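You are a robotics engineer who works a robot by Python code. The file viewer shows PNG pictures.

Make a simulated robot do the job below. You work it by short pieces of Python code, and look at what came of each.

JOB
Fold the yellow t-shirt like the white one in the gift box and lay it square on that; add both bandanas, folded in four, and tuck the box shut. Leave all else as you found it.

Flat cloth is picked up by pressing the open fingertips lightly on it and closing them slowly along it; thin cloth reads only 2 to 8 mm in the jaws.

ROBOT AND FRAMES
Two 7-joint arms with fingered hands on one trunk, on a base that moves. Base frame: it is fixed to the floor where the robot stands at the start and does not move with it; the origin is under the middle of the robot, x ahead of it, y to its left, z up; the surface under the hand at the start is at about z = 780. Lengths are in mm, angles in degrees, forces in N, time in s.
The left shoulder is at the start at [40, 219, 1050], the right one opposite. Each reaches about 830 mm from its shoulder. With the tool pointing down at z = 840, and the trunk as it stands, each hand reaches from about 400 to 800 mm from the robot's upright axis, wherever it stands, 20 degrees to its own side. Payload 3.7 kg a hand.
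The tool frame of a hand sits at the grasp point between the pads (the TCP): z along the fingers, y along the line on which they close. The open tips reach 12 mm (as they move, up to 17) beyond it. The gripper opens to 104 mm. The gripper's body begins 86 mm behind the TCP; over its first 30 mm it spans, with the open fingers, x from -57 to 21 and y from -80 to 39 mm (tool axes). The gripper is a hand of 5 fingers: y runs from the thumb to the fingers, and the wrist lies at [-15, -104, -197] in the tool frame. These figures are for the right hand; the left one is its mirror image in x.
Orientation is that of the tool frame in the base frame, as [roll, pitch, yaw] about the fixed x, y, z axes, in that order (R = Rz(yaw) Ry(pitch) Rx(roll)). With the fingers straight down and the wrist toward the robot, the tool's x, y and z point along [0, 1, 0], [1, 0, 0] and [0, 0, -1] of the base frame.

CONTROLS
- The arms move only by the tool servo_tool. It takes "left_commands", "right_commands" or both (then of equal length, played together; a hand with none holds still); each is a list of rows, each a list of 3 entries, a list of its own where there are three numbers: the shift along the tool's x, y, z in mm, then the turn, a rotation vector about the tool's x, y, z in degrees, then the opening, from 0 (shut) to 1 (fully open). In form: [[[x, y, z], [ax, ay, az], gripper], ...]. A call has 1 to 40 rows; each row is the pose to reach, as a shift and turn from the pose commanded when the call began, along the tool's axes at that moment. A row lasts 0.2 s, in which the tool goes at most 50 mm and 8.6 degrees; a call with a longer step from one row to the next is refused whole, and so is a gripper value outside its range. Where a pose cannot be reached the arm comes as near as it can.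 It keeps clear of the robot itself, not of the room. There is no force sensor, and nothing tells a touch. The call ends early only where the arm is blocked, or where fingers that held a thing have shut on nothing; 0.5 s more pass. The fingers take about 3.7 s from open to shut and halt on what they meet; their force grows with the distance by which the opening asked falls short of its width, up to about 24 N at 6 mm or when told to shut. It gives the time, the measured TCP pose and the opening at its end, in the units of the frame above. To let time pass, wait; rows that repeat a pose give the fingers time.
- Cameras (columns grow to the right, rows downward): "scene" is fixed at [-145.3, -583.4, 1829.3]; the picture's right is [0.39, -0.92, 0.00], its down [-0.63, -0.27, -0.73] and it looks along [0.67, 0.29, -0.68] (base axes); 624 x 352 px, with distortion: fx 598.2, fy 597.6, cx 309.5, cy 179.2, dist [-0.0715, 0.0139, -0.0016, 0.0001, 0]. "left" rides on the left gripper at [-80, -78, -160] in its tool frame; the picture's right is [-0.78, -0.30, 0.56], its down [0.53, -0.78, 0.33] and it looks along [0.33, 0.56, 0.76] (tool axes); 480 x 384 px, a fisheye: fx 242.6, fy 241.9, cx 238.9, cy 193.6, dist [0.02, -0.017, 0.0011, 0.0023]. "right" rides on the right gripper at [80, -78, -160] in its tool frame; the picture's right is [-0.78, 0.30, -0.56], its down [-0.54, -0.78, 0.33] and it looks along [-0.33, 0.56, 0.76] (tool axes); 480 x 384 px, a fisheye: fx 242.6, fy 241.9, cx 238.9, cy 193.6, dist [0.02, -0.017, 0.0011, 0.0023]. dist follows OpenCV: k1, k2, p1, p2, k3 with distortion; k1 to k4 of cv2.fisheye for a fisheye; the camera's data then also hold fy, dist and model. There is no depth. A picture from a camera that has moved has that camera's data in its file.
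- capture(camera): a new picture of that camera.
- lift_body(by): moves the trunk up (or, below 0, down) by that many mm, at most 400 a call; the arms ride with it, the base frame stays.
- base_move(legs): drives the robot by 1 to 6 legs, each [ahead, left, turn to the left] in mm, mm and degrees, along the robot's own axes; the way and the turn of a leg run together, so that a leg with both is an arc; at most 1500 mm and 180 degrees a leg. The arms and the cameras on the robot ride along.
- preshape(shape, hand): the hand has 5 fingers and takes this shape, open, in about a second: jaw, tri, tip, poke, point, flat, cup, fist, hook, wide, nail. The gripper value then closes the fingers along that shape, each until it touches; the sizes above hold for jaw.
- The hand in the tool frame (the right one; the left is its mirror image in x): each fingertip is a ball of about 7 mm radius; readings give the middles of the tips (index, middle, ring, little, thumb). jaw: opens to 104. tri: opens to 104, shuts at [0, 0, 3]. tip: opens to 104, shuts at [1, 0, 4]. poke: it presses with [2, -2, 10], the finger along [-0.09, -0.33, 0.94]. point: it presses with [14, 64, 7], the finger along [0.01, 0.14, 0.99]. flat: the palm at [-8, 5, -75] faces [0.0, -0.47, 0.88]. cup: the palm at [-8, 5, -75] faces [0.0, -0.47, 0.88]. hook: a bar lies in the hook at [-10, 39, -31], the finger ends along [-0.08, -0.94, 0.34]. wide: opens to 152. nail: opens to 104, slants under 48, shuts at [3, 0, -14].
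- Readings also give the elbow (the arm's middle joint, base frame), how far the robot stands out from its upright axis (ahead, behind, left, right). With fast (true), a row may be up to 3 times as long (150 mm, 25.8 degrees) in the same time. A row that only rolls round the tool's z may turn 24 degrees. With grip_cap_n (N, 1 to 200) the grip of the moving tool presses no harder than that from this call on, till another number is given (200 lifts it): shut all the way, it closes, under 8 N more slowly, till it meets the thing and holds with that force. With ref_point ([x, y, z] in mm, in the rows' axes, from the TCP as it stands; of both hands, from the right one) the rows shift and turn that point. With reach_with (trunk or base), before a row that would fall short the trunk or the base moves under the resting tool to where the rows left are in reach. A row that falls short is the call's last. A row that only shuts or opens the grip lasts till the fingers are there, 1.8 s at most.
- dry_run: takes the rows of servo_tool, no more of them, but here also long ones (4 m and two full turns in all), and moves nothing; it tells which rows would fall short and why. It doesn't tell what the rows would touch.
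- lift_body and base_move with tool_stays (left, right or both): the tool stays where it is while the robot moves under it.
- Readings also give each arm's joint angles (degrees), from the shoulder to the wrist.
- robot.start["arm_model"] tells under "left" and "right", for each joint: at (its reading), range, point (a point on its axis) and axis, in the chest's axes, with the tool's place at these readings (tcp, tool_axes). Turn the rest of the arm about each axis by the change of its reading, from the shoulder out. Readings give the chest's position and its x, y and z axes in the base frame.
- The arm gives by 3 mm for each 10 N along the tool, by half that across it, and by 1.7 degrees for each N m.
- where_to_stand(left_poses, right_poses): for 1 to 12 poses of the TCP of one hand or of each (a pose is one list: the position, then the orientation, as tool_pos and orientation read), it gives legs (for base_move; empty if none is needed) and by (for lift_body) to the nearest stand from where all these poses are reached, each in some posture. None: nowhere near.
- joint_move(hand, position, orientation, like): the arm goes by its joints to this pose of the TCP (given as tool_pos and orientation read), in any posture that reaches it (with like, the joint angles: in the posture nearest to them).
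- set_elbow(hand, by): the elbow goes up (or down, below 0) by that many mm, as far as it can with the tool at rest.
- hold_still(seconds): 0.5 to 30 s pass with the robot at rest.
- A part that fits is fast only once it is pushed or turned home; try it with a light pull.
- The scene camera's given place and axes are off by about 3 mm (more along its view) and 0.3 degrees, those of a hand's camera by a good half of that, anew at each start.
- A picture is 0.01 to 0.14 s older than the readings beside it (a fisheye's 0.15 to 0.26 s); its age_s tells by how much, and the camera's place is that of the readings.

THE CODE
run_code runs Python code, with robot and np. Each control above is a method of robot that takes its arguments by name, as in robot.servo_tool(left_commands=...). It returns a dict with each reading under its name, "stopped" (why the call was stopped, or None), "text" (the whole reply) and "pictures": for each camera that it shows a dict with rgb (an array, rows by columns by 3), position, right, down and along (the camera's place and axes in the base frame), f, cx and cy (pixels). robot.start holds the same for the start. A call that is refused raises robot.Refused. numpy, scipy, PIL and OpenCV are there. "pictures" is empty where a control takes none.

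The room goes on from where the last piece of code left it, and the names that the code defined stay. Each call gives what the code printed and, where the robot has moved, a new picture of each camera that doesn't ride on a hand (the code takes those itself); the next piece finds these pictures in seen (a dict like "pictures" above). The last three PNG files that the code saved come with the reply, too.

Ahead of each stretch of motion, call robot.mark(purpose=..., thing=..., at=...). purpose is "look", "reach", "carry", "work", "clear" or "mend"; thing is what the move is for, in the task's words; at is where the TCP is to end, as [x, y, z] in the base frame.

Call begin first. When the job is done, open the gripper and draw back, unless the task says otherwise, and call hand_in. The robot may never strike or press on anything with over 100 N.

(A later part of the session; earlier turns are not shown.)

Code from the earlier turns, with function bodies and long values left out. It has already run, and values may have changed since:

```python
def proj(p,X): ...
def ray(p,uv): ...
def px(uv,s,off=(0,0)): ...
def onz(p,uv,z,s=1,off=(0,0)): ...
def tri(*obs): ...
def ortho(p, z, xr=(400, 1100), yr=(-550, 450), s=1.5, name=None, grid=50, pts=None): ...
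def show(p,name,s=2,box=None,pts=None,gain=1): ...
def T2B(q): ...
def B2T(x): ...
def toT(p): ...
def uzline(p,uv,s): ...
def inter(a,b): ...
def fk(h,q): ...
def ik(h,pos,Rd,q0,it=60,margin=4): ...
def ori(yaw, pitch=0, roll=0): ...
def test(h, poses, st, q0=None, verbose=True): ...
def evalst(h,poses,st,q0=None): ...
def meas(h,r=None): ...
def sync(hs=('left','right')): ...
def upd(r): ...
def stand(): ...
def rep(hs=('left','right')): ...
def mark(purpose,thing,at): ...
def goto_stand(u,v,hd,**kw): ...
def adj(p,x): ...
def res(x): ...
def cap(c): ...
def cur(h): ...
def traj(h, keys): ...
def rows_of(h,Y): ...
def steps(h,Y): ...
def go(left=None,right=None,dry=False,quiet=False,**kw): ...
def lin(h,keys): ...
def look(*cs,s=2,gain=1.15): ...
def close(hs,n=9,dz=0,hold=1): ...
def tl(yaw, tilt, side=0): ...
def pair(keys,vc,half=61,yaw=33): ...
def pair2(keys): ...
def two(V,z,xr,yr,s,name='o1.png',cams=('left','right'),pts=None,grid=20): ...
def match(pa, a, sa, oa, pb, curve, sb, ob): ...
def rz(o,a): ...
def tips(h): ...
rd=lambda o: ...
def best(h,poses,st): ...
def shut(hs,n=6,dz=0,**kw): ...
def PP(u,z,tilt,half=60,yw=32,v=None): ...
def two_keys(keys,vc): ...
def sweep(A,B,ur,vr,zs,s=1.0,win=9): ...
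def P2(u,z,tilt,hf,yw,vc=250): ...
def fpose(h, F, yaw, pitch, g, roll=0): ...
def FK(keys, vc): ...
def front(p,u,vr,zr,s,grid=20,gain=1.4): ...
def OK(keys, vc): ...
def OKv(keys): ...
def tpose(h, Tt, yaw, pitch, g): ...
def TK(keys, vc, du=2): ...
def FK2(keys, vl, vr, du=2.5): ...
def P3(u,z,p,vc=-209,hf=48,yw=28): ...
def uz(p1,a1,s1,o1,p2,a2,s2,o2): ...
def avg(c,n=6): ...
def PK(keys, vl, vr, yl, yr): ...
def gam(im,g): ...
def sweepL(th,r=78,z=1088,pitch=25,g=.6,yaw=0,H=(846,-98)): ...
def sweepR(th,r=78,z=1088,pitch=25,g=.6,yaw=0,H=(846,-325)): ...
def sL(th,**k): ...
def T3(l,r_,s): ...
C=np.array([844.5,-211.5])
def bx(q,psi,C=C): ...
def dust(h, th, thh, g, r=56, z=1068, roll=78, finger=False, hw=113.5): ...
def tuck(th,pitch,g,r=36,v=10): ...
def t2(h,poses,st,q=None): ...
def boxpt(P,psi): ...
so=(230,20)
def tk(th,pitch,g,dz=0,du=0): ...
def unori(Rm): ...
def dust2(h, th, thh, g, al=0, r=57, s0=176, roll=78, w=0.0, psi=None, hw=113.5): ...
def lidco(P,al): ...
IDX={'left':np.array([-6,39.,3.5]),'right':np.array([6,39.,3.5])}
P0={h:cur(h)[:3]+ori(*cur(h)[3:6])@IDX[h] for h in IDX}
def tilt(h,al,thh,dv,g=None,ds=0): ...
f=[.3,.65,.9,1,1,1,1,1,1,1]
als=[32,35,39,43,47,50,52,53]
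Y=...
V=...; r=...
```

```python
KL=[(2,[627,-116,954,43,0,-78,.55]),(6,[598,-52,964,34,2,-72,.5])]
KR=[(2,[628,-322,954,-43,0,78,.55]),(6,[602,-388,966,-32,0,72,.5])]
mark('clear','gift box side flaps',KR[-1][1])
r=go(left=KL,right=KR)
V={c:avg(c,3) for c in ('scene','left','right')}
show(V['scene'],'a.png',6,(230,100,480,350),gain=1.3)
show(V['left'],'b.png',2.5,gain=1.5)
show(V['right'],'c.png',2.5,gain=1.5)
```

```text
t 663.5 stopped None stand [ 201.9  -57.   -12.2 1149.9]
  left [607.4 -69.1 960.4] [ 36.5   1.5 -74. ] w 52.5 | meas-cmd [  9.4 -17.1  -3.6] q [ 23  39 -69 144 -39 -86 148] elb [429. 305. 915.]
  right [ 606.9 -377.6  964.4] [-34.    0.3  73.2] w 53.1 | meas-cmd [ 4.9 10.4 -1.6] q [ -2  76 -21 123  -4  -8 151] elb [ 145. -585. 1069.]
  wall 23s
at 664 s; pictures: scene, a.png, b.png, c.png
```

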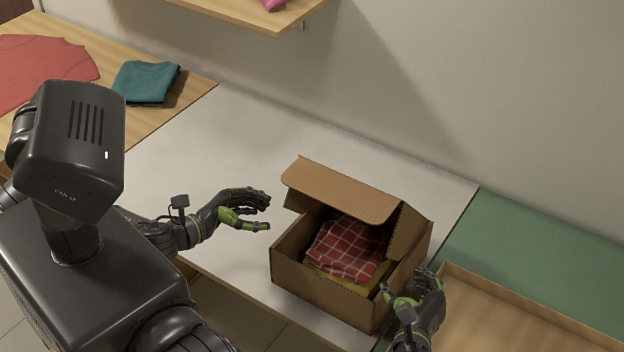

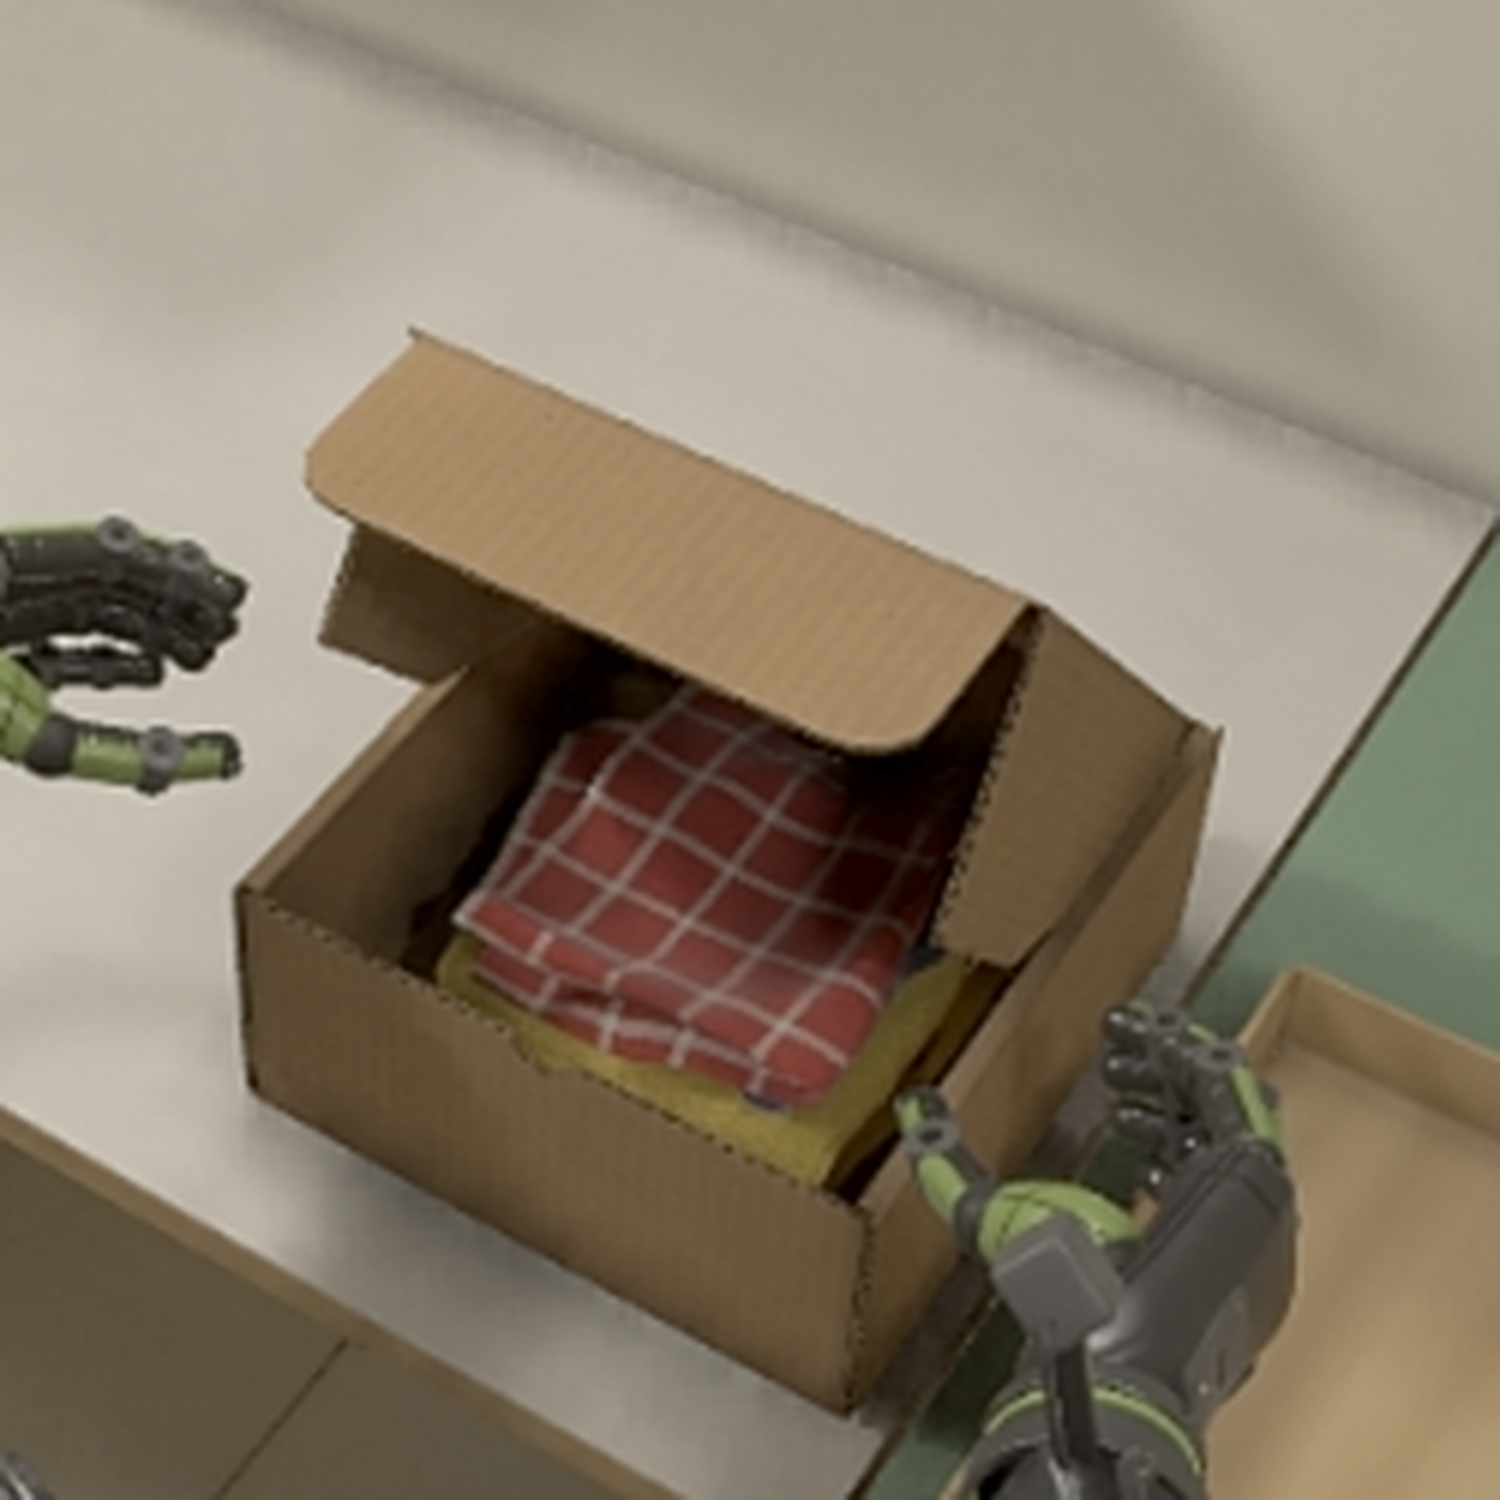

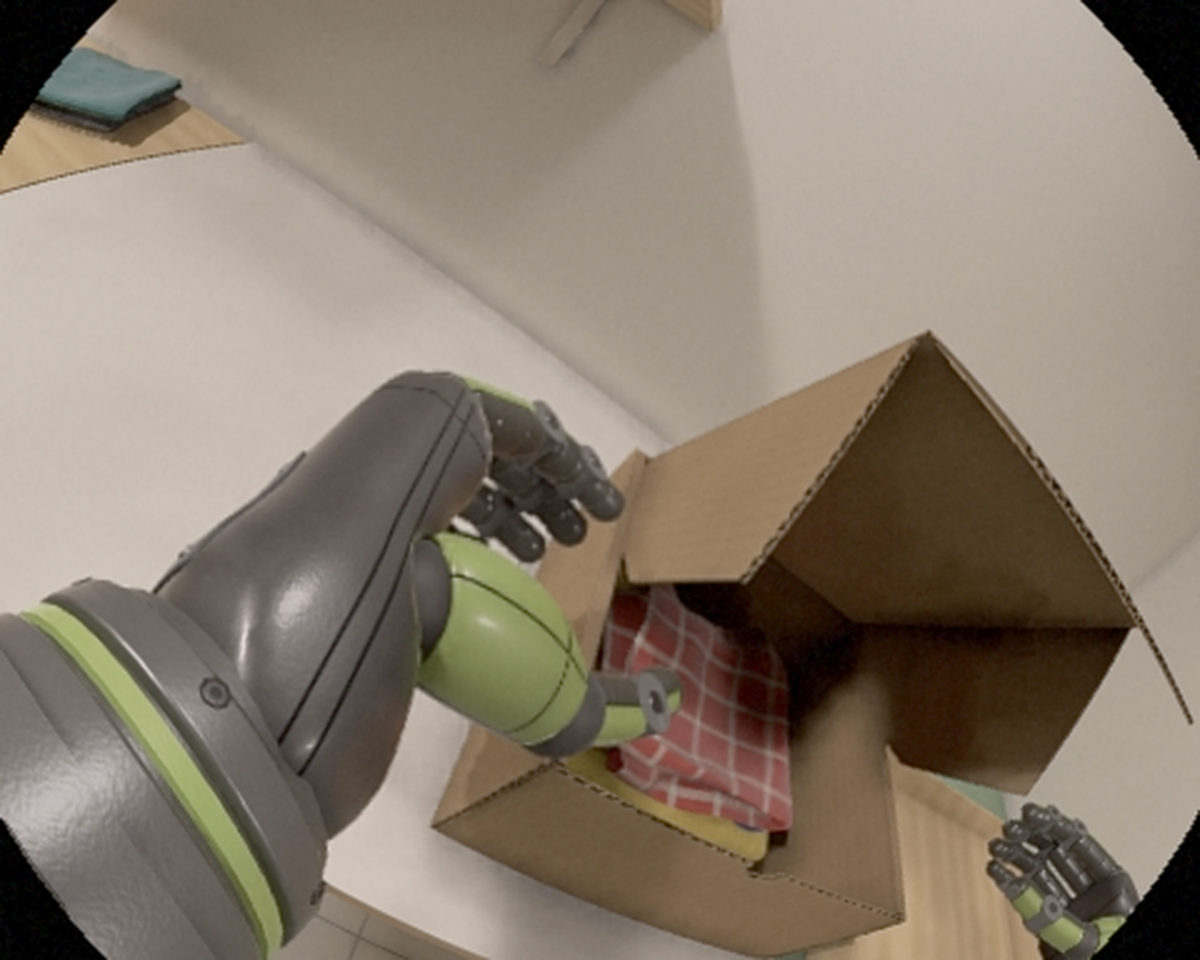

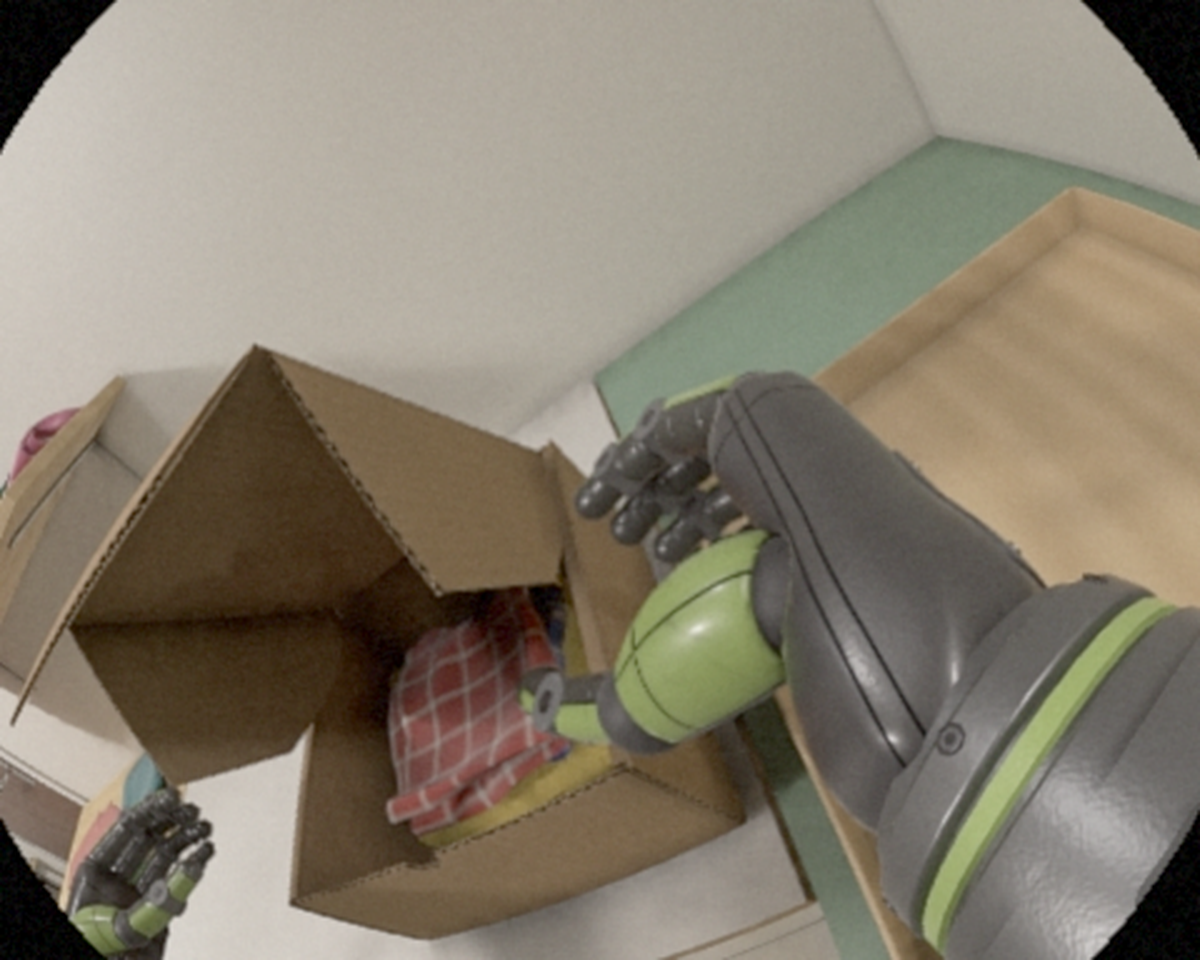

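```python
sync(); s6=(230,100)
TL=tri((V['left'],(928,331),2.5),(V['right'],(68,625),2.5),(V['scene'],(410,328),6,s6));TR=tri((V['right'],(254,346),2.5),(V['left'],(1140,625),2.5),(V['scene'],(1046,606),6,s6))
print('lid TL',TL,'TR',TR)
print('FL',tri((V['left'],(553,762),2.5),(V['right'],(292,903),2.5),(V['scene'],(238,889),6,s6)))
print('FR',tri((V['left'],(903,918),2.5),(V['right'],(625,766),2.5),(V['scene'],(872,1210),6,s6)))
print('rear L',tri((V['left'],(640,450),2.5),(V['scene'],(627,466),6,s6)),'rear R',tri((V['right'],(551,441),2.5),(V['scene'],(1223,728),6,s6)))
print('tuck R corner',tri((V['left'],(1190,722),2.5),(V['scene'],(860,752),6,s6)),'L',tri((V['right'],(14,724),2.5),(V['scene'],(312,492),6,s6)))
print('dust tips',tri((V['left'],(744,580),2.5),(V['right'],(176,786),2.5),(V['scene'],(322,640),6,s6)),tri((V['left'],(1030,796),2.5),(V['right'],(441,594),2.5),(V['scene'],(932,945),6,s6)))
print(cur('left').round(1),cur('right').round(1))
```

```text
lid TL (array([ 678.5, -106.3, 1081.5]), [2.1, 2.1, 0.9]) TR (array([ 677.1, -331.1, 1083.7]), [2.7, 1.9, 2.2])
FL (array([584.7, -96.4, 893.4]), [0.7, 0.6, 1.3])
FR (array([ 586.6, -340.3,  892.7]), [0.5, 0.7, 0.1])
rear L (array([838. , -94.4, 892. ]), [0.1, 0.1]) rear R (array([ 829. , -346.5,  901.3]), [0.5, 0.5])
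tuck R corner (array([ 599.2, -313.3, 1080.1]), [1.8, 1.8]) L (array([ 597.8, -124.6, 1082.4]), [0.4, 0.4])
dust tips (array([ 625.4, -104.8,  983.7]), [0.2, 0.1, 0.2]) (array([ 622.9, -333.9,  985. ]), [1.4, 1.1, 2.3])
[ 6.074e+02 -6.910e+01  9.604e+02  3.650e+01  1.500e+00 -7.400e+01  5.000e-01] [ 6.069e+02 -3.776e+02  9.644e+02 -3.400e+01  3.000e-01  7.320e+01  5.000e-01]
at 664 s; pictures: none, as the robot has not moved
```

```python
C[:]=[839.3,-218.4]; PSI=0.4; LL=250.
def press(al,s=105,g=.12,yaw=62,pitch=8,roll=5,v=-8,off=8.5):
    a=np.radians(al); P=np.array([-s*np.sin(a)+off*np.cos(a),v,892+s*np.cos(a)+off*np.sin(a)])
    return bx(np.r_[P-ori(yaw,pitch,roll)@np.array([6,7+52*g,4]),yaw,pitch,roll,g],PSI)
def push(al,ab,pitch,r=58,g=.5,yaw=-8,v=10,off=8.5):
    a=np.radians(al); t=np.radians(ab)
    P=np.array([-LL*np.sin(a)-r*np.sin(t)+off*np.cos(t),v,892+LL*np.cos(a)+r*np.cos(t)+off*np.sin(t)])
    return bx(np.r_[P-ori(yaw,pitch,0)@np.array([11,7+52*g,4]),yaw,pitch,0,g],PSI)
def spheres(h,y):
    g=y[6]; f=7+52*g; sx=1 if h=='right' else -1
    S=[(6,f,4,7),(-11,f,4,7),(-28,f,0,7),(-43,f+3,-13,7),(0,-f-1,3,7),(8,f*.95+3,-18,9),(9,f*.7+12,-40,10),(10,22,-82,12),(-45,22,-80,12),(3,-f*.85-12,-25,10),(3,-f*.5-27,-52,11),(4,-45,-78,18),(8,-20,-100,16),(80,-78,-160,24),(-15,-104,-197,55)]
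    S=np.array(S,float); S[:,0]*=sx; return y[:3]+S[:,:3]@ori(*y[3:6]).T,S[:,3]
def cloud(al,ab):
    a=np.radians(al); t=np.radians(ab); P=[]
    for v in np.linspace(-113,113,40):
        for s in np.linspace(0,250,50): P.append([-s*np.sin(a),v,892+s*np.cos(a)])
        for r_ in np.linspace(0,81,18): P.append([-250*np.sin(a)-r_*np.sin(t),v*.96,892+250*np.cos(a)+r_*np.cos(t)])
        for z in np.linspace(780,893,20): P.append([-254,v*1.09,z])
    for sg in (1,-1):
        for s in np.linspace(0,243,45):
            for d in np.linspace(0,min(102,(243-s)*102/36),18): P.append([-s*np.sin(a)-d*np.cos(a),sg*114,892+s*np.cos(a)-d*np.sin(a)])
        for u in np.linspace(-254,0,40): P.append([u,sg*123,893])
    return np.array([bx(q,PSI) for q in P])
from scipy.spatial import cKDTree
def clear(h,Yy,al,ab):
    T=cKDTree(cloud(al,ab)); o=[]
    for y in Yy:
        P,r_=spheres(h,y); d=T.query(P)[0]-r_-1.5; o.append((int(round(d.min())),int(d.argmin())))
    return o
Lq=push(40.3,91,35,off=16); Rq=press(40.3,off=16)
print(Lq.round(),Rq.round())
KL=[(4,[634,-52,1005,35,5,-54,.5]),(8,[642,-50,1080,28,13,-32,.5]),(11,[628,-100,1128,16,21,-15,.5]),(15,[602,-195,1112,0,31,-3,.5]),(18,Lq)]
KR=[(4,[655,-392,990,-14,2,58,.4]),(9,[750,-385,1020,18,5,34,.22]),(13,[790,-320,1025,44,7,16,.12]),(16,[790,-255,1003,58,8,7,.12]),(18,Rq)]
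YL=traj('left',KL);YR=traj('right',KR)
print(clear('left',YL,40.3,91));print(clear('right',YR,40.3,91))
qL=t2('left',list(YL[1::2])+[push(*a) for a in [(50,120,40),(60,150,48),(64,184,55),(73,184,55)]],stand())
qR=t2('right',list(YR[1::2])+[press(a) for a in (50,64,73,90)],stand())
r=go(left=YL,right=YR,dry=True)
```

```text
[ 589. -217. 1082.   -8.   35.    0.    0.] [ 783. -242.  984.   62.    8.    5.    0.]
[(40, 4), (33, 4), (31, 4), (33, 4), (37, 4), (44, 4), (40, 9), (38, 4), (30, 4), (24, 4), (23, 4), (21, 4), (17, 4), (16, 4), (16, 4), (19, 4), (14, 1), (8, 1)]
[(45, 4), (40, 4), (39, 4), (41, 4), (43, 4), (43, 0), (39, 0), (37, 0), (39, 0), (38, 0), (33, 4), (28, 4), (28, 4), (27, 4), (22, 4), (17, 4), (7, 4), (0, 4)]
l [621 -60 977  36   3 -66] err 28.4 [-13  -8 -26 140 -34 -56  86] elb [222. 110. 842.] wr [ 433.    3. 1016.]
l [ 634  -52 1005   35    5  -54] err 32.9 [  6 -19 -25 140 -37 -87  64] elb [310.  34. 856.] wr [ 464.  -14. 1101.]
l [ 640  -51 1041   32    8  -43] err 18.6 [  24  -19  -24  140  -38 -109   51] elb [397.  15. 885.] wr [ 471.  -12. 1167.]
l [ 642  -50 1080   28   13  -32] err 24.5 [  28  -19  -26  140  -41 -109   40] elb [416.  11. 896.] wr [ 465.  -16. 1184.]
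l [ 634  -78 1119   20   18  -20] err 47.7 [  33  -19  -33  137  -45 -109   31] elb [435.   4. 911.] wr [ 452.  -45. 1199.]
l [ 622 -124 1127   12   24  -11] err 49.9 [  36  -19  -41  132  -47 -109   29] elb [445.   0. 919.] wr [ 439.  -87. 1200.]
l [ 608 -178 1118    3   29   -5] err 42.3 [  39  -19  -50  125  -46 -109   32] elb [453.  -4. 928.] wr [ 423. -131. 1190.]
l [ 596 -206 1102   -3   33   -2] err 29.8 [  39  -19  -55  123  -44 -109   33] elb [453.  -5. 929.] wr [ 408. -153. 1178.]
l [ 589 -217 1082   -8   35    0] err 16.4 [  38  -19  -59  122  -45 -109   34] elb [448.  -4. 925.] wr [ 397. -163. 1166.]
l [ 564 -217 1013   -8   40    0] err 0.0 [  29  -14  -70  120  -54 -107   43] elb [416.  25. 889.] wr [ 361. -175. 1097.]
l [ 560 -218  949   -8   48    0] err 0.0 [ 23  -5 -78 115 -64 -98  58] elb [399.  78. 862.] wr [ 348. -174. 1003.]
l [ 587 -218  918   -8   55    0] err 0.0 [ 23   0 -79 108 -69 -91  69] elb [405. 104. 859.] wr [ 369. -174.  946.]
l [ 572 -218  882   -8   55    0] err 0.0 [ 19   1 -81 103 -73 -90  75] elb [387. 112. 851.] wr [ 355. -174.  909.]
r [ 625 -386  975  -26    1   67] err 0.0 [ 68  83 -89 115 -11   3 163] elb [ 184. -594. 1129.] wr [ 449. -509. 1037.]
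r [ 655 -392  990  -14    2   58] err 0.1 [ 115   71 -135  102   -5   17  159] elb [ 241. -589. 1188.] wr [ 508. -536. 1078.]
r [ 693 -391 1004   -2    3   49] err 0.0 [ 116   58 -134   87   -8   31  158] elb [ 302. -569. 1216.] wr [ 577. -545. 1117.]
r [ 734 -387 1017   11    4   39] err 0.0 [ 111   46 -130   69  -10   46  152] elb [ 364. -536. 1225.] wr [ 648. -543. 1153.]
r [ 764 -377 1022   25    6   29] err 0.0 [ 107   36 -125   53  -14   58  143] elb [ 411. -499. 1219.] wr [ 700. -526. 1176.]
r [ 786 -340 1025   38    7   20] err 0.0 [ 104   26 -121   43  -18   64  134] elb [ 447. -459. 1214.] wr [ 739. -481. 1192.]
r [ 790 -297 1021   49    7   12] err 0.0 [ 105   23 -118   45  -21   63  127] elb [ 457. -442. 1217.] wr [ 750. -431. 1196.]
r [ 790 -255 1003   58    8    7] err 0.0 [ 103   20 -116   49  -24   59  122] elb [ 466. -431. 1212.] wr [ 754. -386. 1181.]
r [ 783 -242  984   62    8    5] err 0.0 [ 101   21 -115   52  -26   57  118] elb [ 467. -432. 1203.] wr [ 751. -372. 1163.]
r [ 764 -242  968   62    8    5] err 0.0 [ 101   25 -115   61  -29   52  120] elb [ 455. -452. 1202.] wr [ 732. -372. 1146.]
r [ 748 -242  947   62    8    5] err 0.0 [ 100   28 -115   67  -30   48  120] elb [ 446. -465. 1195.] wr [ 716. -373. 1126.]
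r [ 741 -242  932   62    8    5] err 0.0 [  99   29 -115   69  -32   46  120] elb [ 443. -471. 1188.] wr [ 709. -373. 1111.]
r [ 734 -242  902   62    8    5] err 0.0 [  96   30 -115   71  -33   44  119] elb [ 442. -475. 1172.] wr [ 702. -373. 1081.]
{'left': (np.float64(29.1), np.float64(6.9)), 'right': (np.float64(26.5), np.float64(8.0))}
left hand would fall short: row 1, 2, 3, 4, 5, 6, 7, 8, 9, 10, 11, 12, 13, 14, 15, 16, 17, 18 (row 1: joint 4 at its end (1 is at the shoulder); short by 7.0 mm and 2.0 degrees; the last pose is in reach with the trunk moved by -50.0 mm; with reach_with the robot looks for a place from which the rows are in reach)
left fingertips at the last pose, as now bent (base frame): [[566.0, -335.0, 1098.0], [572.0, -319.0, 1098.0], [574.0, -303.0, 1101.0], [574.0, -287.0, 1113.0], [515.0, -312.0, 1060.0]]
right fingertips at the last pose, as now bent (base frame): [[742.0, -350.0, 985.0], [755.0, -361.0, 983.0], [769.0, -371.0, 985.0], [781.0, -380.0, 996.0], [705.0, -406.0, 976.0]]
at 664 s; pictures: scene
```

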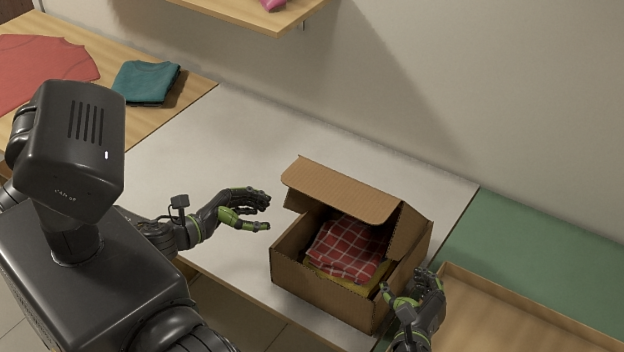

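```python
def press(al,s=105,g=.12,yaw=-58,pitch=8,roll=-12,v=8,off=8.5):
    a=np.radians(al); P=np.array([-s*np.sin(a)+off*np.cos(a),v,892+s*np.cos(a)+off*np.sin(a)])
    return bx(np.r_[P-ori(yaw,pitch,roll)@np.array([-6,7+52*g,4]),yaw,pitch,roll,g],PSI)
def push(al,ab,pitch,r=58,g=.5,yaw=6,v=-10,off=8.5):
    a=np.radians(al); t=np.radians(ab)
    P=np.array([-LL*np.sin(a)-r*np.sin(t)+off*np.cos(t),v,892+LL*np.cos(a)+r*np.cos(t)+off*np.sin(t)])
    return bx(np.r_[P-ori(yaw,pitch,0)@np.array([-11,7+52*g,4]),yaw,pitch,0,g],PSI)
for kw in (dict(),dict(g=0),dict(g=0,pitch=0),dict(g=0,pitch=3,yaw=-65,roll=-8),dict(g=0,pitch=3,yaw=-50,roll=-8),dict(g=.12,pitch=0,yaw=-65,roll=-8)):
    print(kw,[clear('left',[press(a,**kw)],a,a+51)[0] for a in (40,50,64,73,90)])
st2=(133.4,-42.2,-12.2,1150)
sh=np.array([-68.4,14.8,0,0,0,0,0])
kw=dict(g=0,pitch=3,yaw=-58,roll=-8)
t2('left',[cur('left')+sh,[620,-45,990,22,3,-58],[720,-45,1020,-10,5,-36],[780,-110,1025,-38,5,-18]]+[press(a,**kw) for a in (40,50,64,73,90)],st2)
t2('right',[cur('right')+sh,[580,-388,1010,-25,8,55],[610,-385,1085,-12,18,32],[605,-310,1120,0,28,12]]+[push(*a) for a in [(40,91,35),(50,120,40),(60,150,48),(64,184,55),(73,184,55)]],st2);
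```

```text
{} [(-6, 4), (-5, 4), (-6, 4), (-5, 4), (-3, 4)]
{'g': 0} [(-3, 4), (-3, 4), (-3, 4), (-3, 4), (-3, 2)]
{'g': 0, 'pitch': 0} [(-2, 4), (-2, 4), (-1, 4), (-1, 4), (-3, 2)]
{'g': 0, 'pitch': 3, 'yaw': -65, 'roll': -8} [(-1, 4), (-1, 4), (-1, 4), (0, 4), (-2, 1)]
{'g': 0, 'pitch': 3, 'yaw': -50, 'roll': -8} [(-3, 4), (-3, 4), (-2, 4), (-1, 4), (-2, 1)]
{'g': 0.12, 'pitch': 0, 'yaw': -65, 'roll': -8} [(-4, 4), (-3, 4), (-2, 4), (-1, 4), (-2, 1)]
l [539 -54 960  36   1 -74] err 12.2 [ -9  16 -39 140 -44 -60 122] elb [204. 248. 843.] wr [341.  30. 984.]
l [620 -45 990  22   3 -58] err 0.0 [ 20  29 -27 137   7 -77  99] elb [358. 282. 890.] wr [ 453.   77. 1076.]
l [ 720  -45 1020  -10    5  -36] err 0.2 [ 53  37 -34 102  55 -70  55] elb [ 470.  296. 1007.] wr [ 627.  101. 1161.]
l [ 780 -110 1025  -38    5  -18] err 0.0 [ 74  20 -46  65  68 -72  12] elb [ 526.  196. 1079.] wr [ 732.   23. 1198.]
l [ 780 -201  981  -58    3   -8] err 0.0 [ 80   1 -51  37  71 -68 -17] elb [ 524.   90. 1109.] wr [ 754.  -82. 1168.]
l [ 766 -201  969  -58    3   -8] err 0.0 [ 77   4 -52  46  70 -68 -12] elb [ 525.  106. 1091.] wr [ 740.  -82. 1156.]
l [ 750 -202  948  -58    3   -8] err 0.0 [ 73   6 -54  53  68 -67  -8] elb [ 522.  120. 1070.] wr [ 725.  -82. 1136.]
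l [ 743 -202  934  -58    3   -8] err 0.0 [ 71   7 -54  56  67 -66  -6] elb [ 520.  126. 1059.] wr [ 717.  -82. 1121.]
l [ 736 -202  903  -58    3   -8] err 0.0 [ 68   8 -56  57  66 -63  -6] elb [ 515.  131. 1042.] wr [ 710.  -82. 1091.]
r [ 538 -363  964  -34    0   73] err 0.0 [ -3  76 -19 122  -1  -7 148] elb [  75. -565. 1069.] wr [ 344. -465. 1007.]
r [ 580 -388 1010  -25    8   55] err 0.2 [ 81  81 -91 115  78 -13  68] elb [ 125. -580. 1141.] wr [ 402. -493. 1095.]
r [ 610 -385 1085  -12   18   32] err 0.0 [ 94  73 -84 111  80 -37  50] elb [ 171. -577. 1161.] wr [ 440. -469. 1204.]
r [ 605 -310 1120    0   28   12] err 0.0 [100  64 -83 123  56 -50  62] elb [ 217. -566. 1181.] wr [ 424. -366. 1239.]
r [ 590 -222 1075    6   35    0] err 0.0 [ 93  50 -88 135  25 -69  81] elb [ 291. -534. 1165.] wr [ 394. -259. 1177.]
r [ 564 -222 1013    6   40    0] err 27.7 [ 56  49 -65 135   7 -65  67] elb [ 263. -524. 1034.] wr [ 390. -268. 1098.]
r [ 560 -222  949    6   48    0] err 0.0 [ 36  50 -69 136 -28 -59  79] elb [ 208. -518.  981.] wr [ 347. -261. 1004.]
r [ 587 -222  918    6   55    0] err 0.0 [ 30  46 -67 125 -47 -51  90] elb [ 199. -501.  954.] wr [ 369. -261.  946.]
r [ 573 -222  882    6   55    0] err 0.0 [ 24  46 -68 122 -57 -50  96] elb [ 180. -495.  942.] wr [ 354. -261.  910.]
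at 664 s; pictures: none, as the robot has not moved
```

```python
def seat(h,y,P,n,off,idx=(0,1,2,3,4)):
    S,r_=spheres(h,y); d=((S-P)@n-r_)[list(idx)].min(); y=y.copy(); y[:3]+=n*(1.5+off-d); return y
def pressS(al,off=0,**k):
    k={**dict(g=0,pitch=3,yaw=-54,roll=-8),**k}; a=np.radians(al)
    n=bx([np.cos(a),0,np.sin(a)],PSI,C=(0,0)); return seat('left',press(al,**k),np.r_[C,892],n,off)
def pushS(al,ab,pitch,off=0,**k):
    a=np.radians(al); t=np.radians(ab); n=bx([np.cos(t),0,np.sin(t)],PSI,C=(0,0))
    return seat('right',push(al,ab,pitch,**k),bx([-LL*np.sin(a),0,892+LL*np.cos(a)],PSI),n,off,(0,1,2,3))
st2=(123.6,-40,-12.2,1150)
e1=test('left',[pressS(a) for a in (40,50,64,73,90)],st2,np.array([74,20,-46,65,68,-72,12.]),False)
e2=test('right',[pushS(a,b,c,yaw=d) for a,b,c,d in [(40,91,35,14),(45,103,37,14),(50,120,40,14),(55,135,44,12),(60,150,48,10),(64,184,55,6),(73,184,55,6)]],st2,np.array([93,50,-88,135,25,-69,81.]),False)
print(e1,e2)
if max(e1,e2)<1:
    mark('reach','gift box lid',cur('right')+np.array([-78,17,0,0,0,0,0]))
    r=upd(robot.base_move(legs=[[-80,0,0]])); sync(); rep()
    Lq=pressS(40.3,off=8); Rq=pushS(40.3,91,35,off=8,yaw=14)
    KL=[(4,[610,-42,985,24,3,-60,.38]),(9,[715,-42,1015,-6,4,-38,.15]),(13,[778,-100,1025,-34,4,-20,.05]),(16,[790,-172,1008,-50,3,-10,0]),(18,Lq)]
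    KR=[(4,[572,-385,1005,-24,8,56,.5]),(9,[606,-388,1085,-8,18,32,.5]),(12,[604,-330,1120,4,27,15,.5]),(15,[596,-255,1108,11,33,4,.5]),(18,Rq)]
    YL=traj('left',KL);YR=traj('right',KR)
    print(clear('left',YL,40.3,91));print(clear('right',YR,40.3,91))
    r=go(left=YL,right=YR,dry=True)
```

```text
0.021700581167017615 0.004279566733402224
t 665.1 stopped None stand [ 121.8  -44.1  -12.  1149.7]
  left [527.8 -52.7 960.7] [ 36.4   1.6 -74. ] w 52.5 | meas-cmd [0. 0. 0.] q [ 23  39 -69 144 -39 -86 148] elb [351. 322. 915.]
  right [ 526.9 -360.8  964.4] [-34.2   0.2  73.2] w 52.8 | meas-cmd [0. 0. 0.] q [ -2  76 -21 123  -4  -8 151] elb [  67. -568. 1069.]
[(80, 2), (71, 0), (63, 0), (57, 4), (49, 4), (48, 4), (50, 0), (48, 0), (46, 0), (40, 0), (32, 0), (27, 4), (24, 4), (26, 4), (26, 4), (23, 4), (15, 4), (8, 4)]
[(68, 2), (64, 0), (61, 0), (60, 0), (59, 0), (58, 0), (55, 0), (50, 0), (50, 0), (43, 4), (29, 4), (22, 4), (21, 4), (19, 4), (19, 4), (22, 4), (14, 1), (8, 1)]
{'left': (np.float64(27.8), np.float64(8.4)), 'right': (np.float64(28.7), np.float64(6.8))}
every row is in reach
left fingertips at the last pose, as now bent (base frame): [[747.0, -374.0, 986.0], [763.0, -367.0, 983.0], [778.0, -361.0, 985.0], [793.0, -355.0, 996.0], [724.0, -311.0, 982.0]]
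right fingertips at the last pose, as now bent (base frame): [[568.0, -322.0, 1098.0], [569.0, -339.0, 1097.0], [568.0, -356.0, 1101.0], [564.0, -371.0, 1112.0], [512.0, -332.0, 1060.0]]
at 665 s; pictures: scene
```

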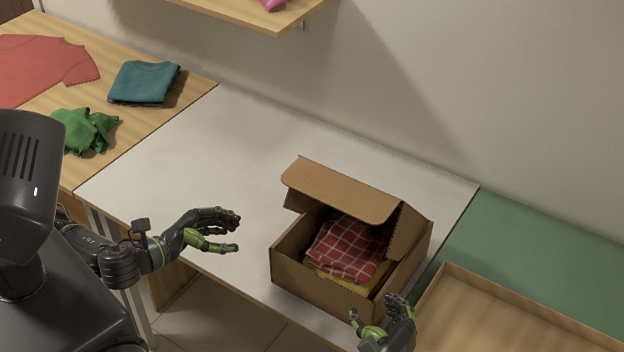

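```python
mark('reach','gift box lid and tuck flap',Rq)
r=go(left=YL,right=YR)
print(tips('left').round(1),tips('right').round(1))
V={c:avg(c,3) for c in ('scene','left','right')}
show(V['scene'],'a.png',5,(200,40,500,350),gain=1.3)
show(V['left'],'b.png',2.5,gain=1.5)
show(V['right'],'c.png',2.5,gain=1.5)
```

```text
t 670.2 stopped None stand [ 121.8  -44.1  -12.  1149.2]
  left [ 788.9 -201.6  987. ] [-53.4   3.1  -8. ] w 0.0 | meas-cmd [ 1.5 -0.4 -0.7] q [ 86   2 -67  33  85 -62 -14] elb [ 517.   90. 1138.]
  right [ 590.2 -227.4 1081.5] [14.3 34.9  0.2] w 52.5 | meas-cmd [ 2.  -0.9 -1. ] q [103  54 -96 132  30 -52  78] elb [ 257. -546. 1192.]
  wall 6s
[[ 786.5 -209.3  982.9]
 [ 799.  -197.6  981.8]
 [ 813.5 -188.3  983.8]
 [ 828.  -180.2  993.8]
 [ 786.9 -197.3  983.9]] [[ 617.7 -214.5 1096.5]
 [ 620.9 -231.3 1097.5]
 [ 623.6 -248.2 1100.7]
 [ 622.3 -262.9 1111.9]
 [ 566.1 -233.2 1059.2]]
at 671 s; pictures: scene, a.png, b.png, c.png
```

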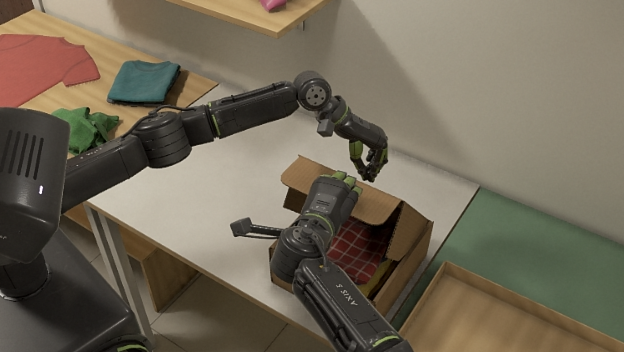

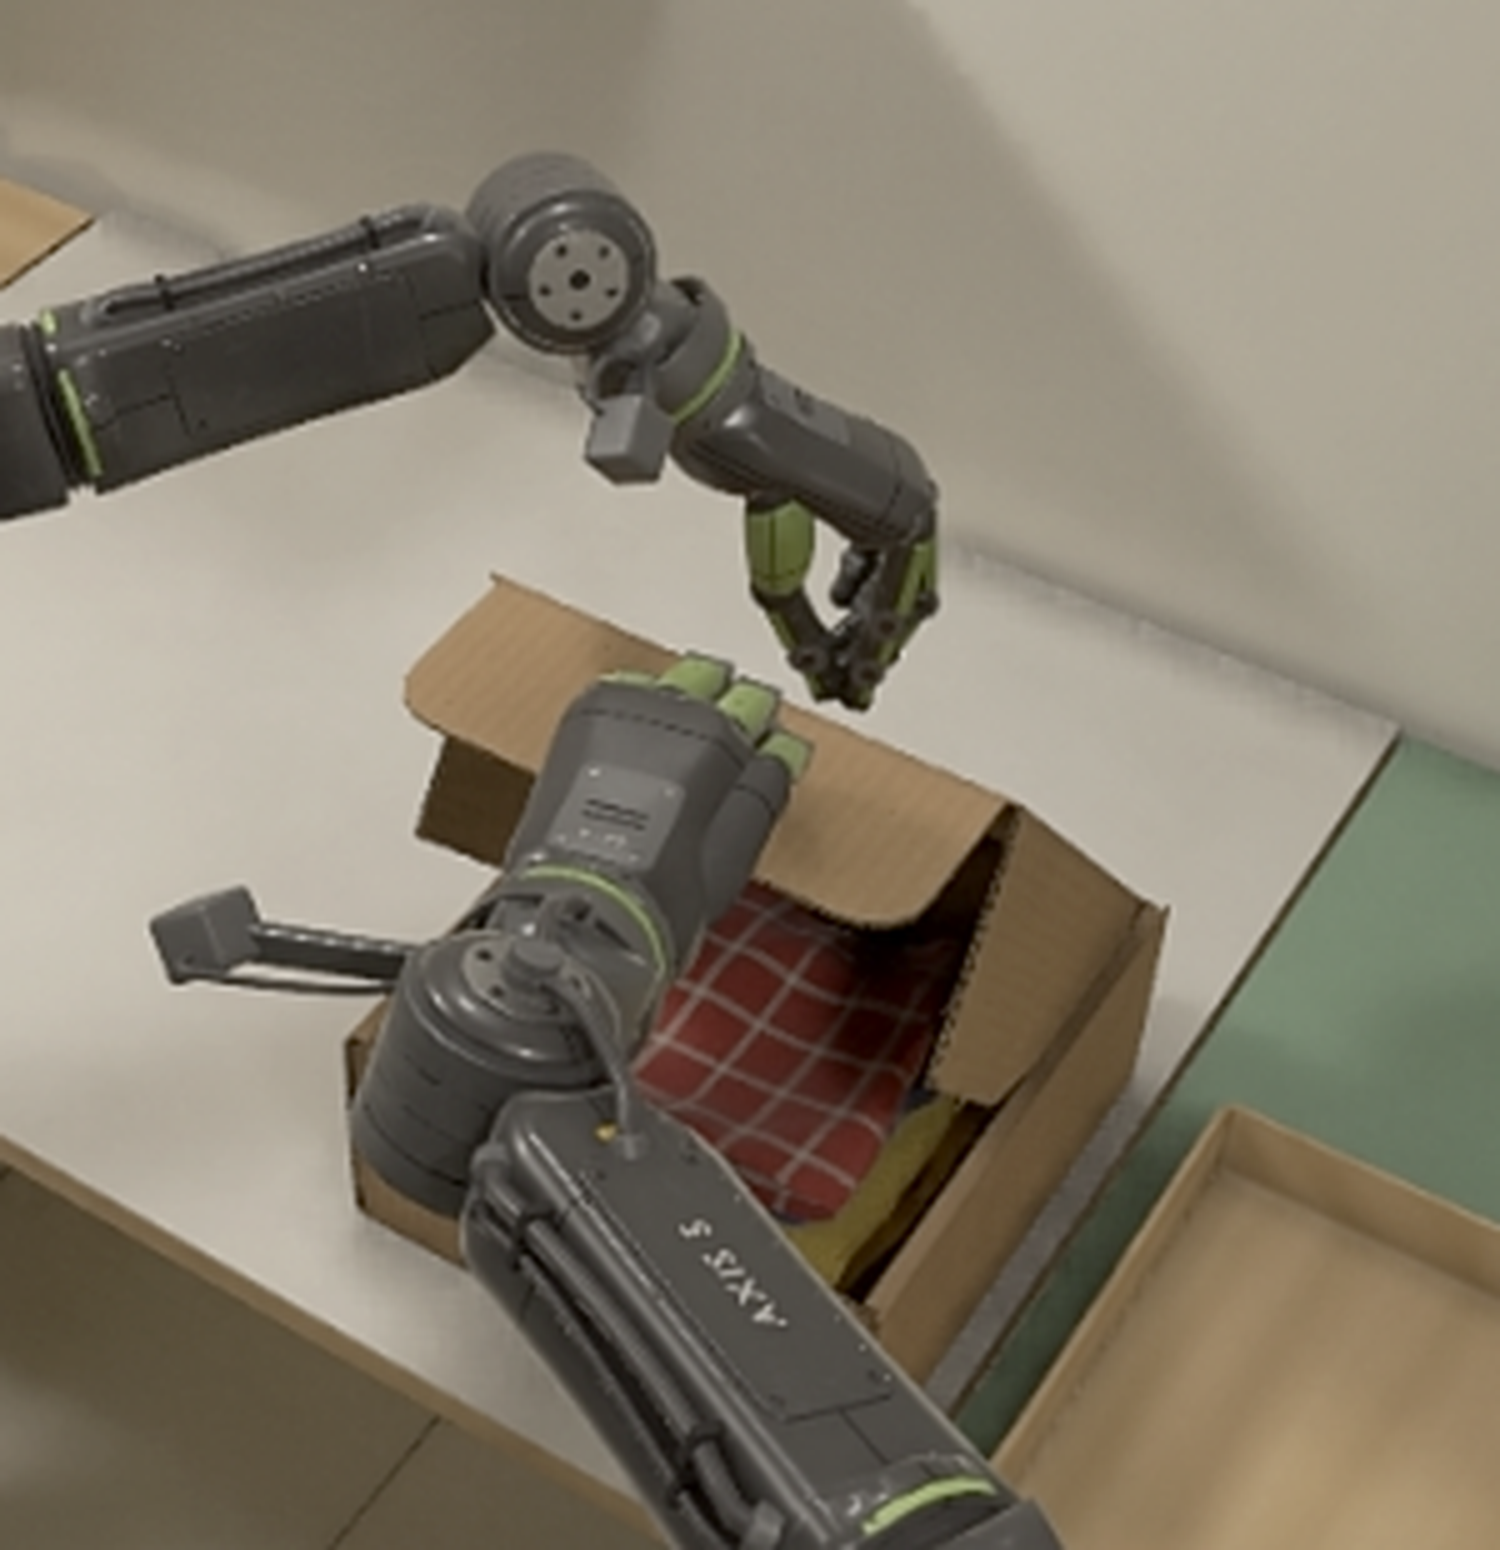

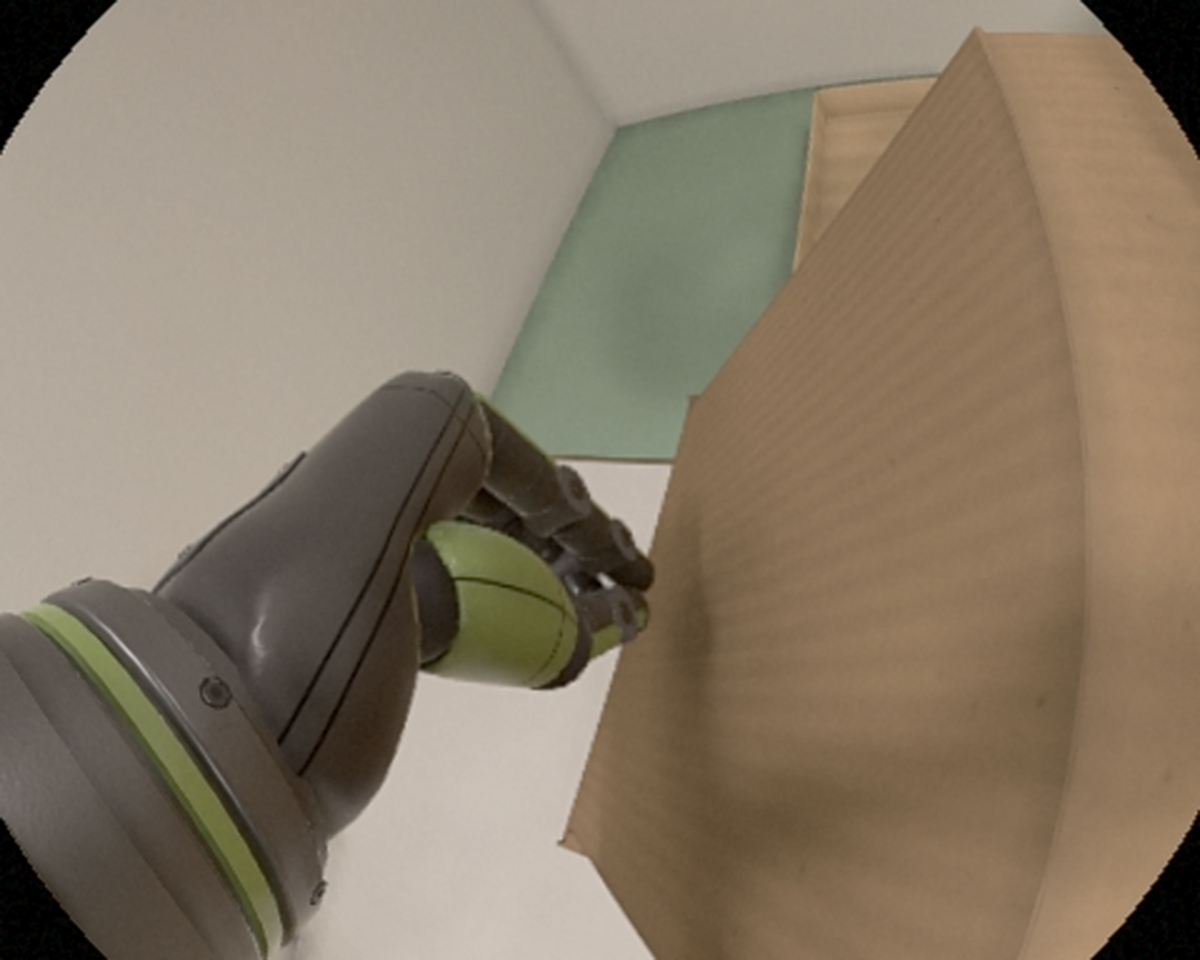

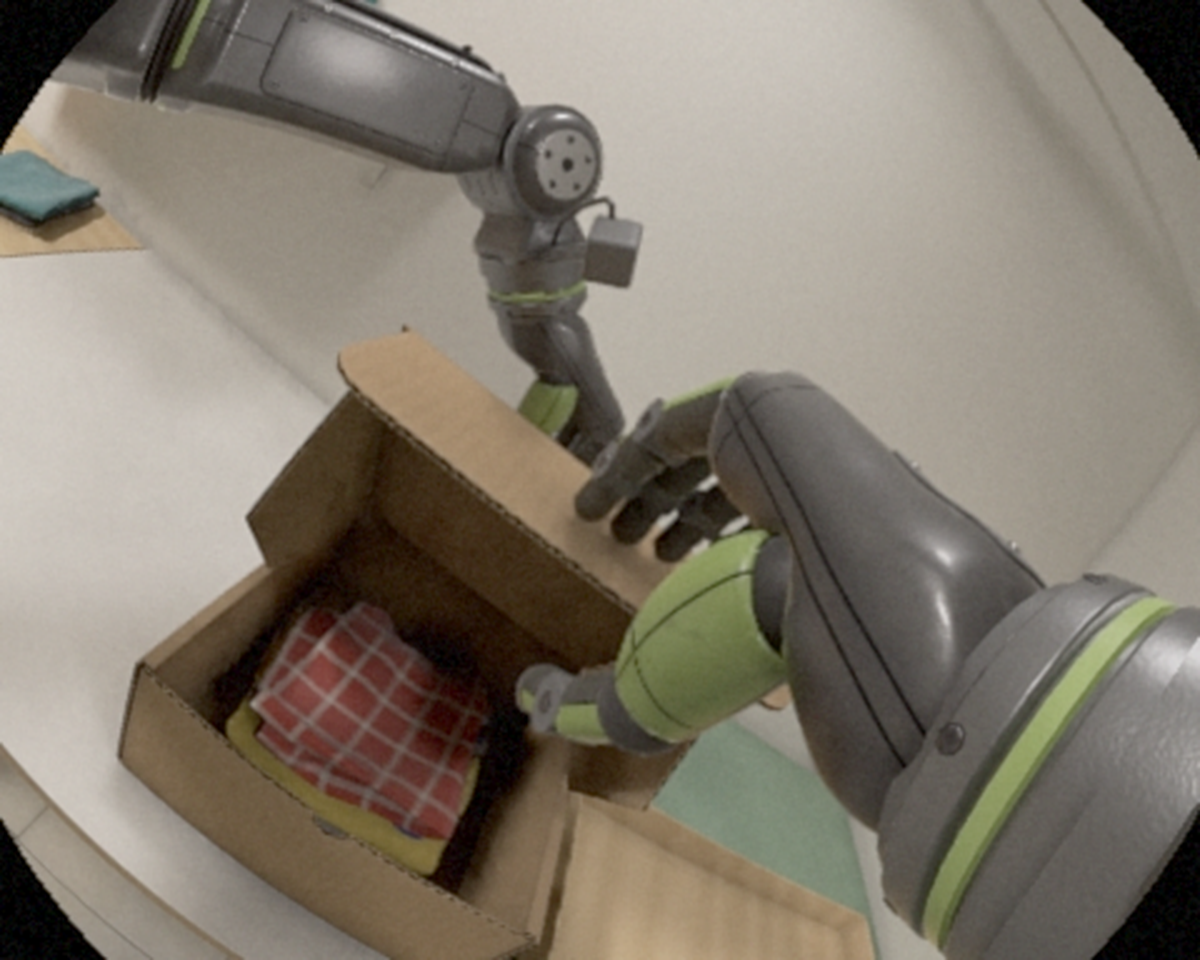

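```python
seq=[(40.5,91,35,14,4,3),(43,95,36,14,0,1),(47,101,37,14,0,0),(51,109,39,14,0,0),(55,118,41,13,0,0),(58,127,43,12,0,0),(60,136,45,11,0,0),(61.5,146,47,10,0,0),(63,156,49,8,0,0),(64,165,51,7,0,0),(65,173,53,6,0,0),(65.7,179,54,5,0,0),(66,182,55,5,0,0)]
YL=np.array([pressS(a,off=o1) for a,b,c,d,o1,o2 in seq]);YR=np.array([pushS(a,b,c,yaw=d,off=o2) for a,b,c,d,o1,o2 in seq])
print([clear('right',[y],s[0],s[1])[0] for y,s in zip(YR,seq)])
r=robot.dry_run(left_commands=rows_of('left',YL),right_commands=rows_of('right',YR)); print(r['text'][:300])
if 'every row is in reach' in r['text']:
    mark('work','gift box tuck flap',YR[-1])
    r=go(left=YL,right=YR)
    print(tips('left').round(1),tips('right').round(1))
    V={c:avg(c,3) for c in ('scene','left','right')}
    show(V['scene'],'a.png',6,(230,100,480,350),gain=1.3)
    show(V['left'],'b.png',2.5,gain=1.5)
    show(V['right'],'c.png',2.5,gain=1.5)
```

```text
[(3, 1), (1, 1), (0, 1), (0, 1), (0, 1), (0, 1), (0, 1), (0, 1), (0, 1), (0, 1), (0, 1), (0, 1), (0, 1)]
every row is in reach
left fingertips at the last pose, as now bent (base frame): [[696.0, -342.0, 943.0], [711.0, -332.0, 941.0], [727.0, -327.0, 943.0], [743.0, -321.0, 953.0], [698.0, -330.0, 944.0]]
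right fingertips at the last pose, as now bent (base frame): [[555.0, -320.0, 935.0], [554.0, -33
t 676.0 stopped None stand [ 121.9  -44.1  -12.  1150.5]
  left [ 749.4 -202.2  947.1] [-53.4   3.2  -7.9] w 0.0 | meas-cmd [ 0.8 -0.8 -0.1] q [ 81  11 -73  54  81 -57   0] elb [ 522.  137. 1106.]
  right [ 582.7 -221.4  910.1] [ 4.9 54.9  0.3] w 52.8 | meas-cmd [ 1.3 -0.2 -0.6] q [  59   46 -102  124  -46  -69  107] elb [ 263. -518. 1027.]
  wall 51s
[[ 747.  -209.9  943. ]
 [ 759.5 -198.2  942. ]
 [ 774.  -188.9  944. ]
 [ 788.5 -180.8  953.9]
 [ 746.1 -198.   943.7]] [[ 605.  -213.7  934.4]
 [ 606.7 -229.5  937.3]
 [ 604.1 -248.   937.4]
 [ 597.  -262.6  946.2]
 [ 567.1 -222.4  880.7]]
at 677 s; pictures: scene, a.png, b.png, c.png
```

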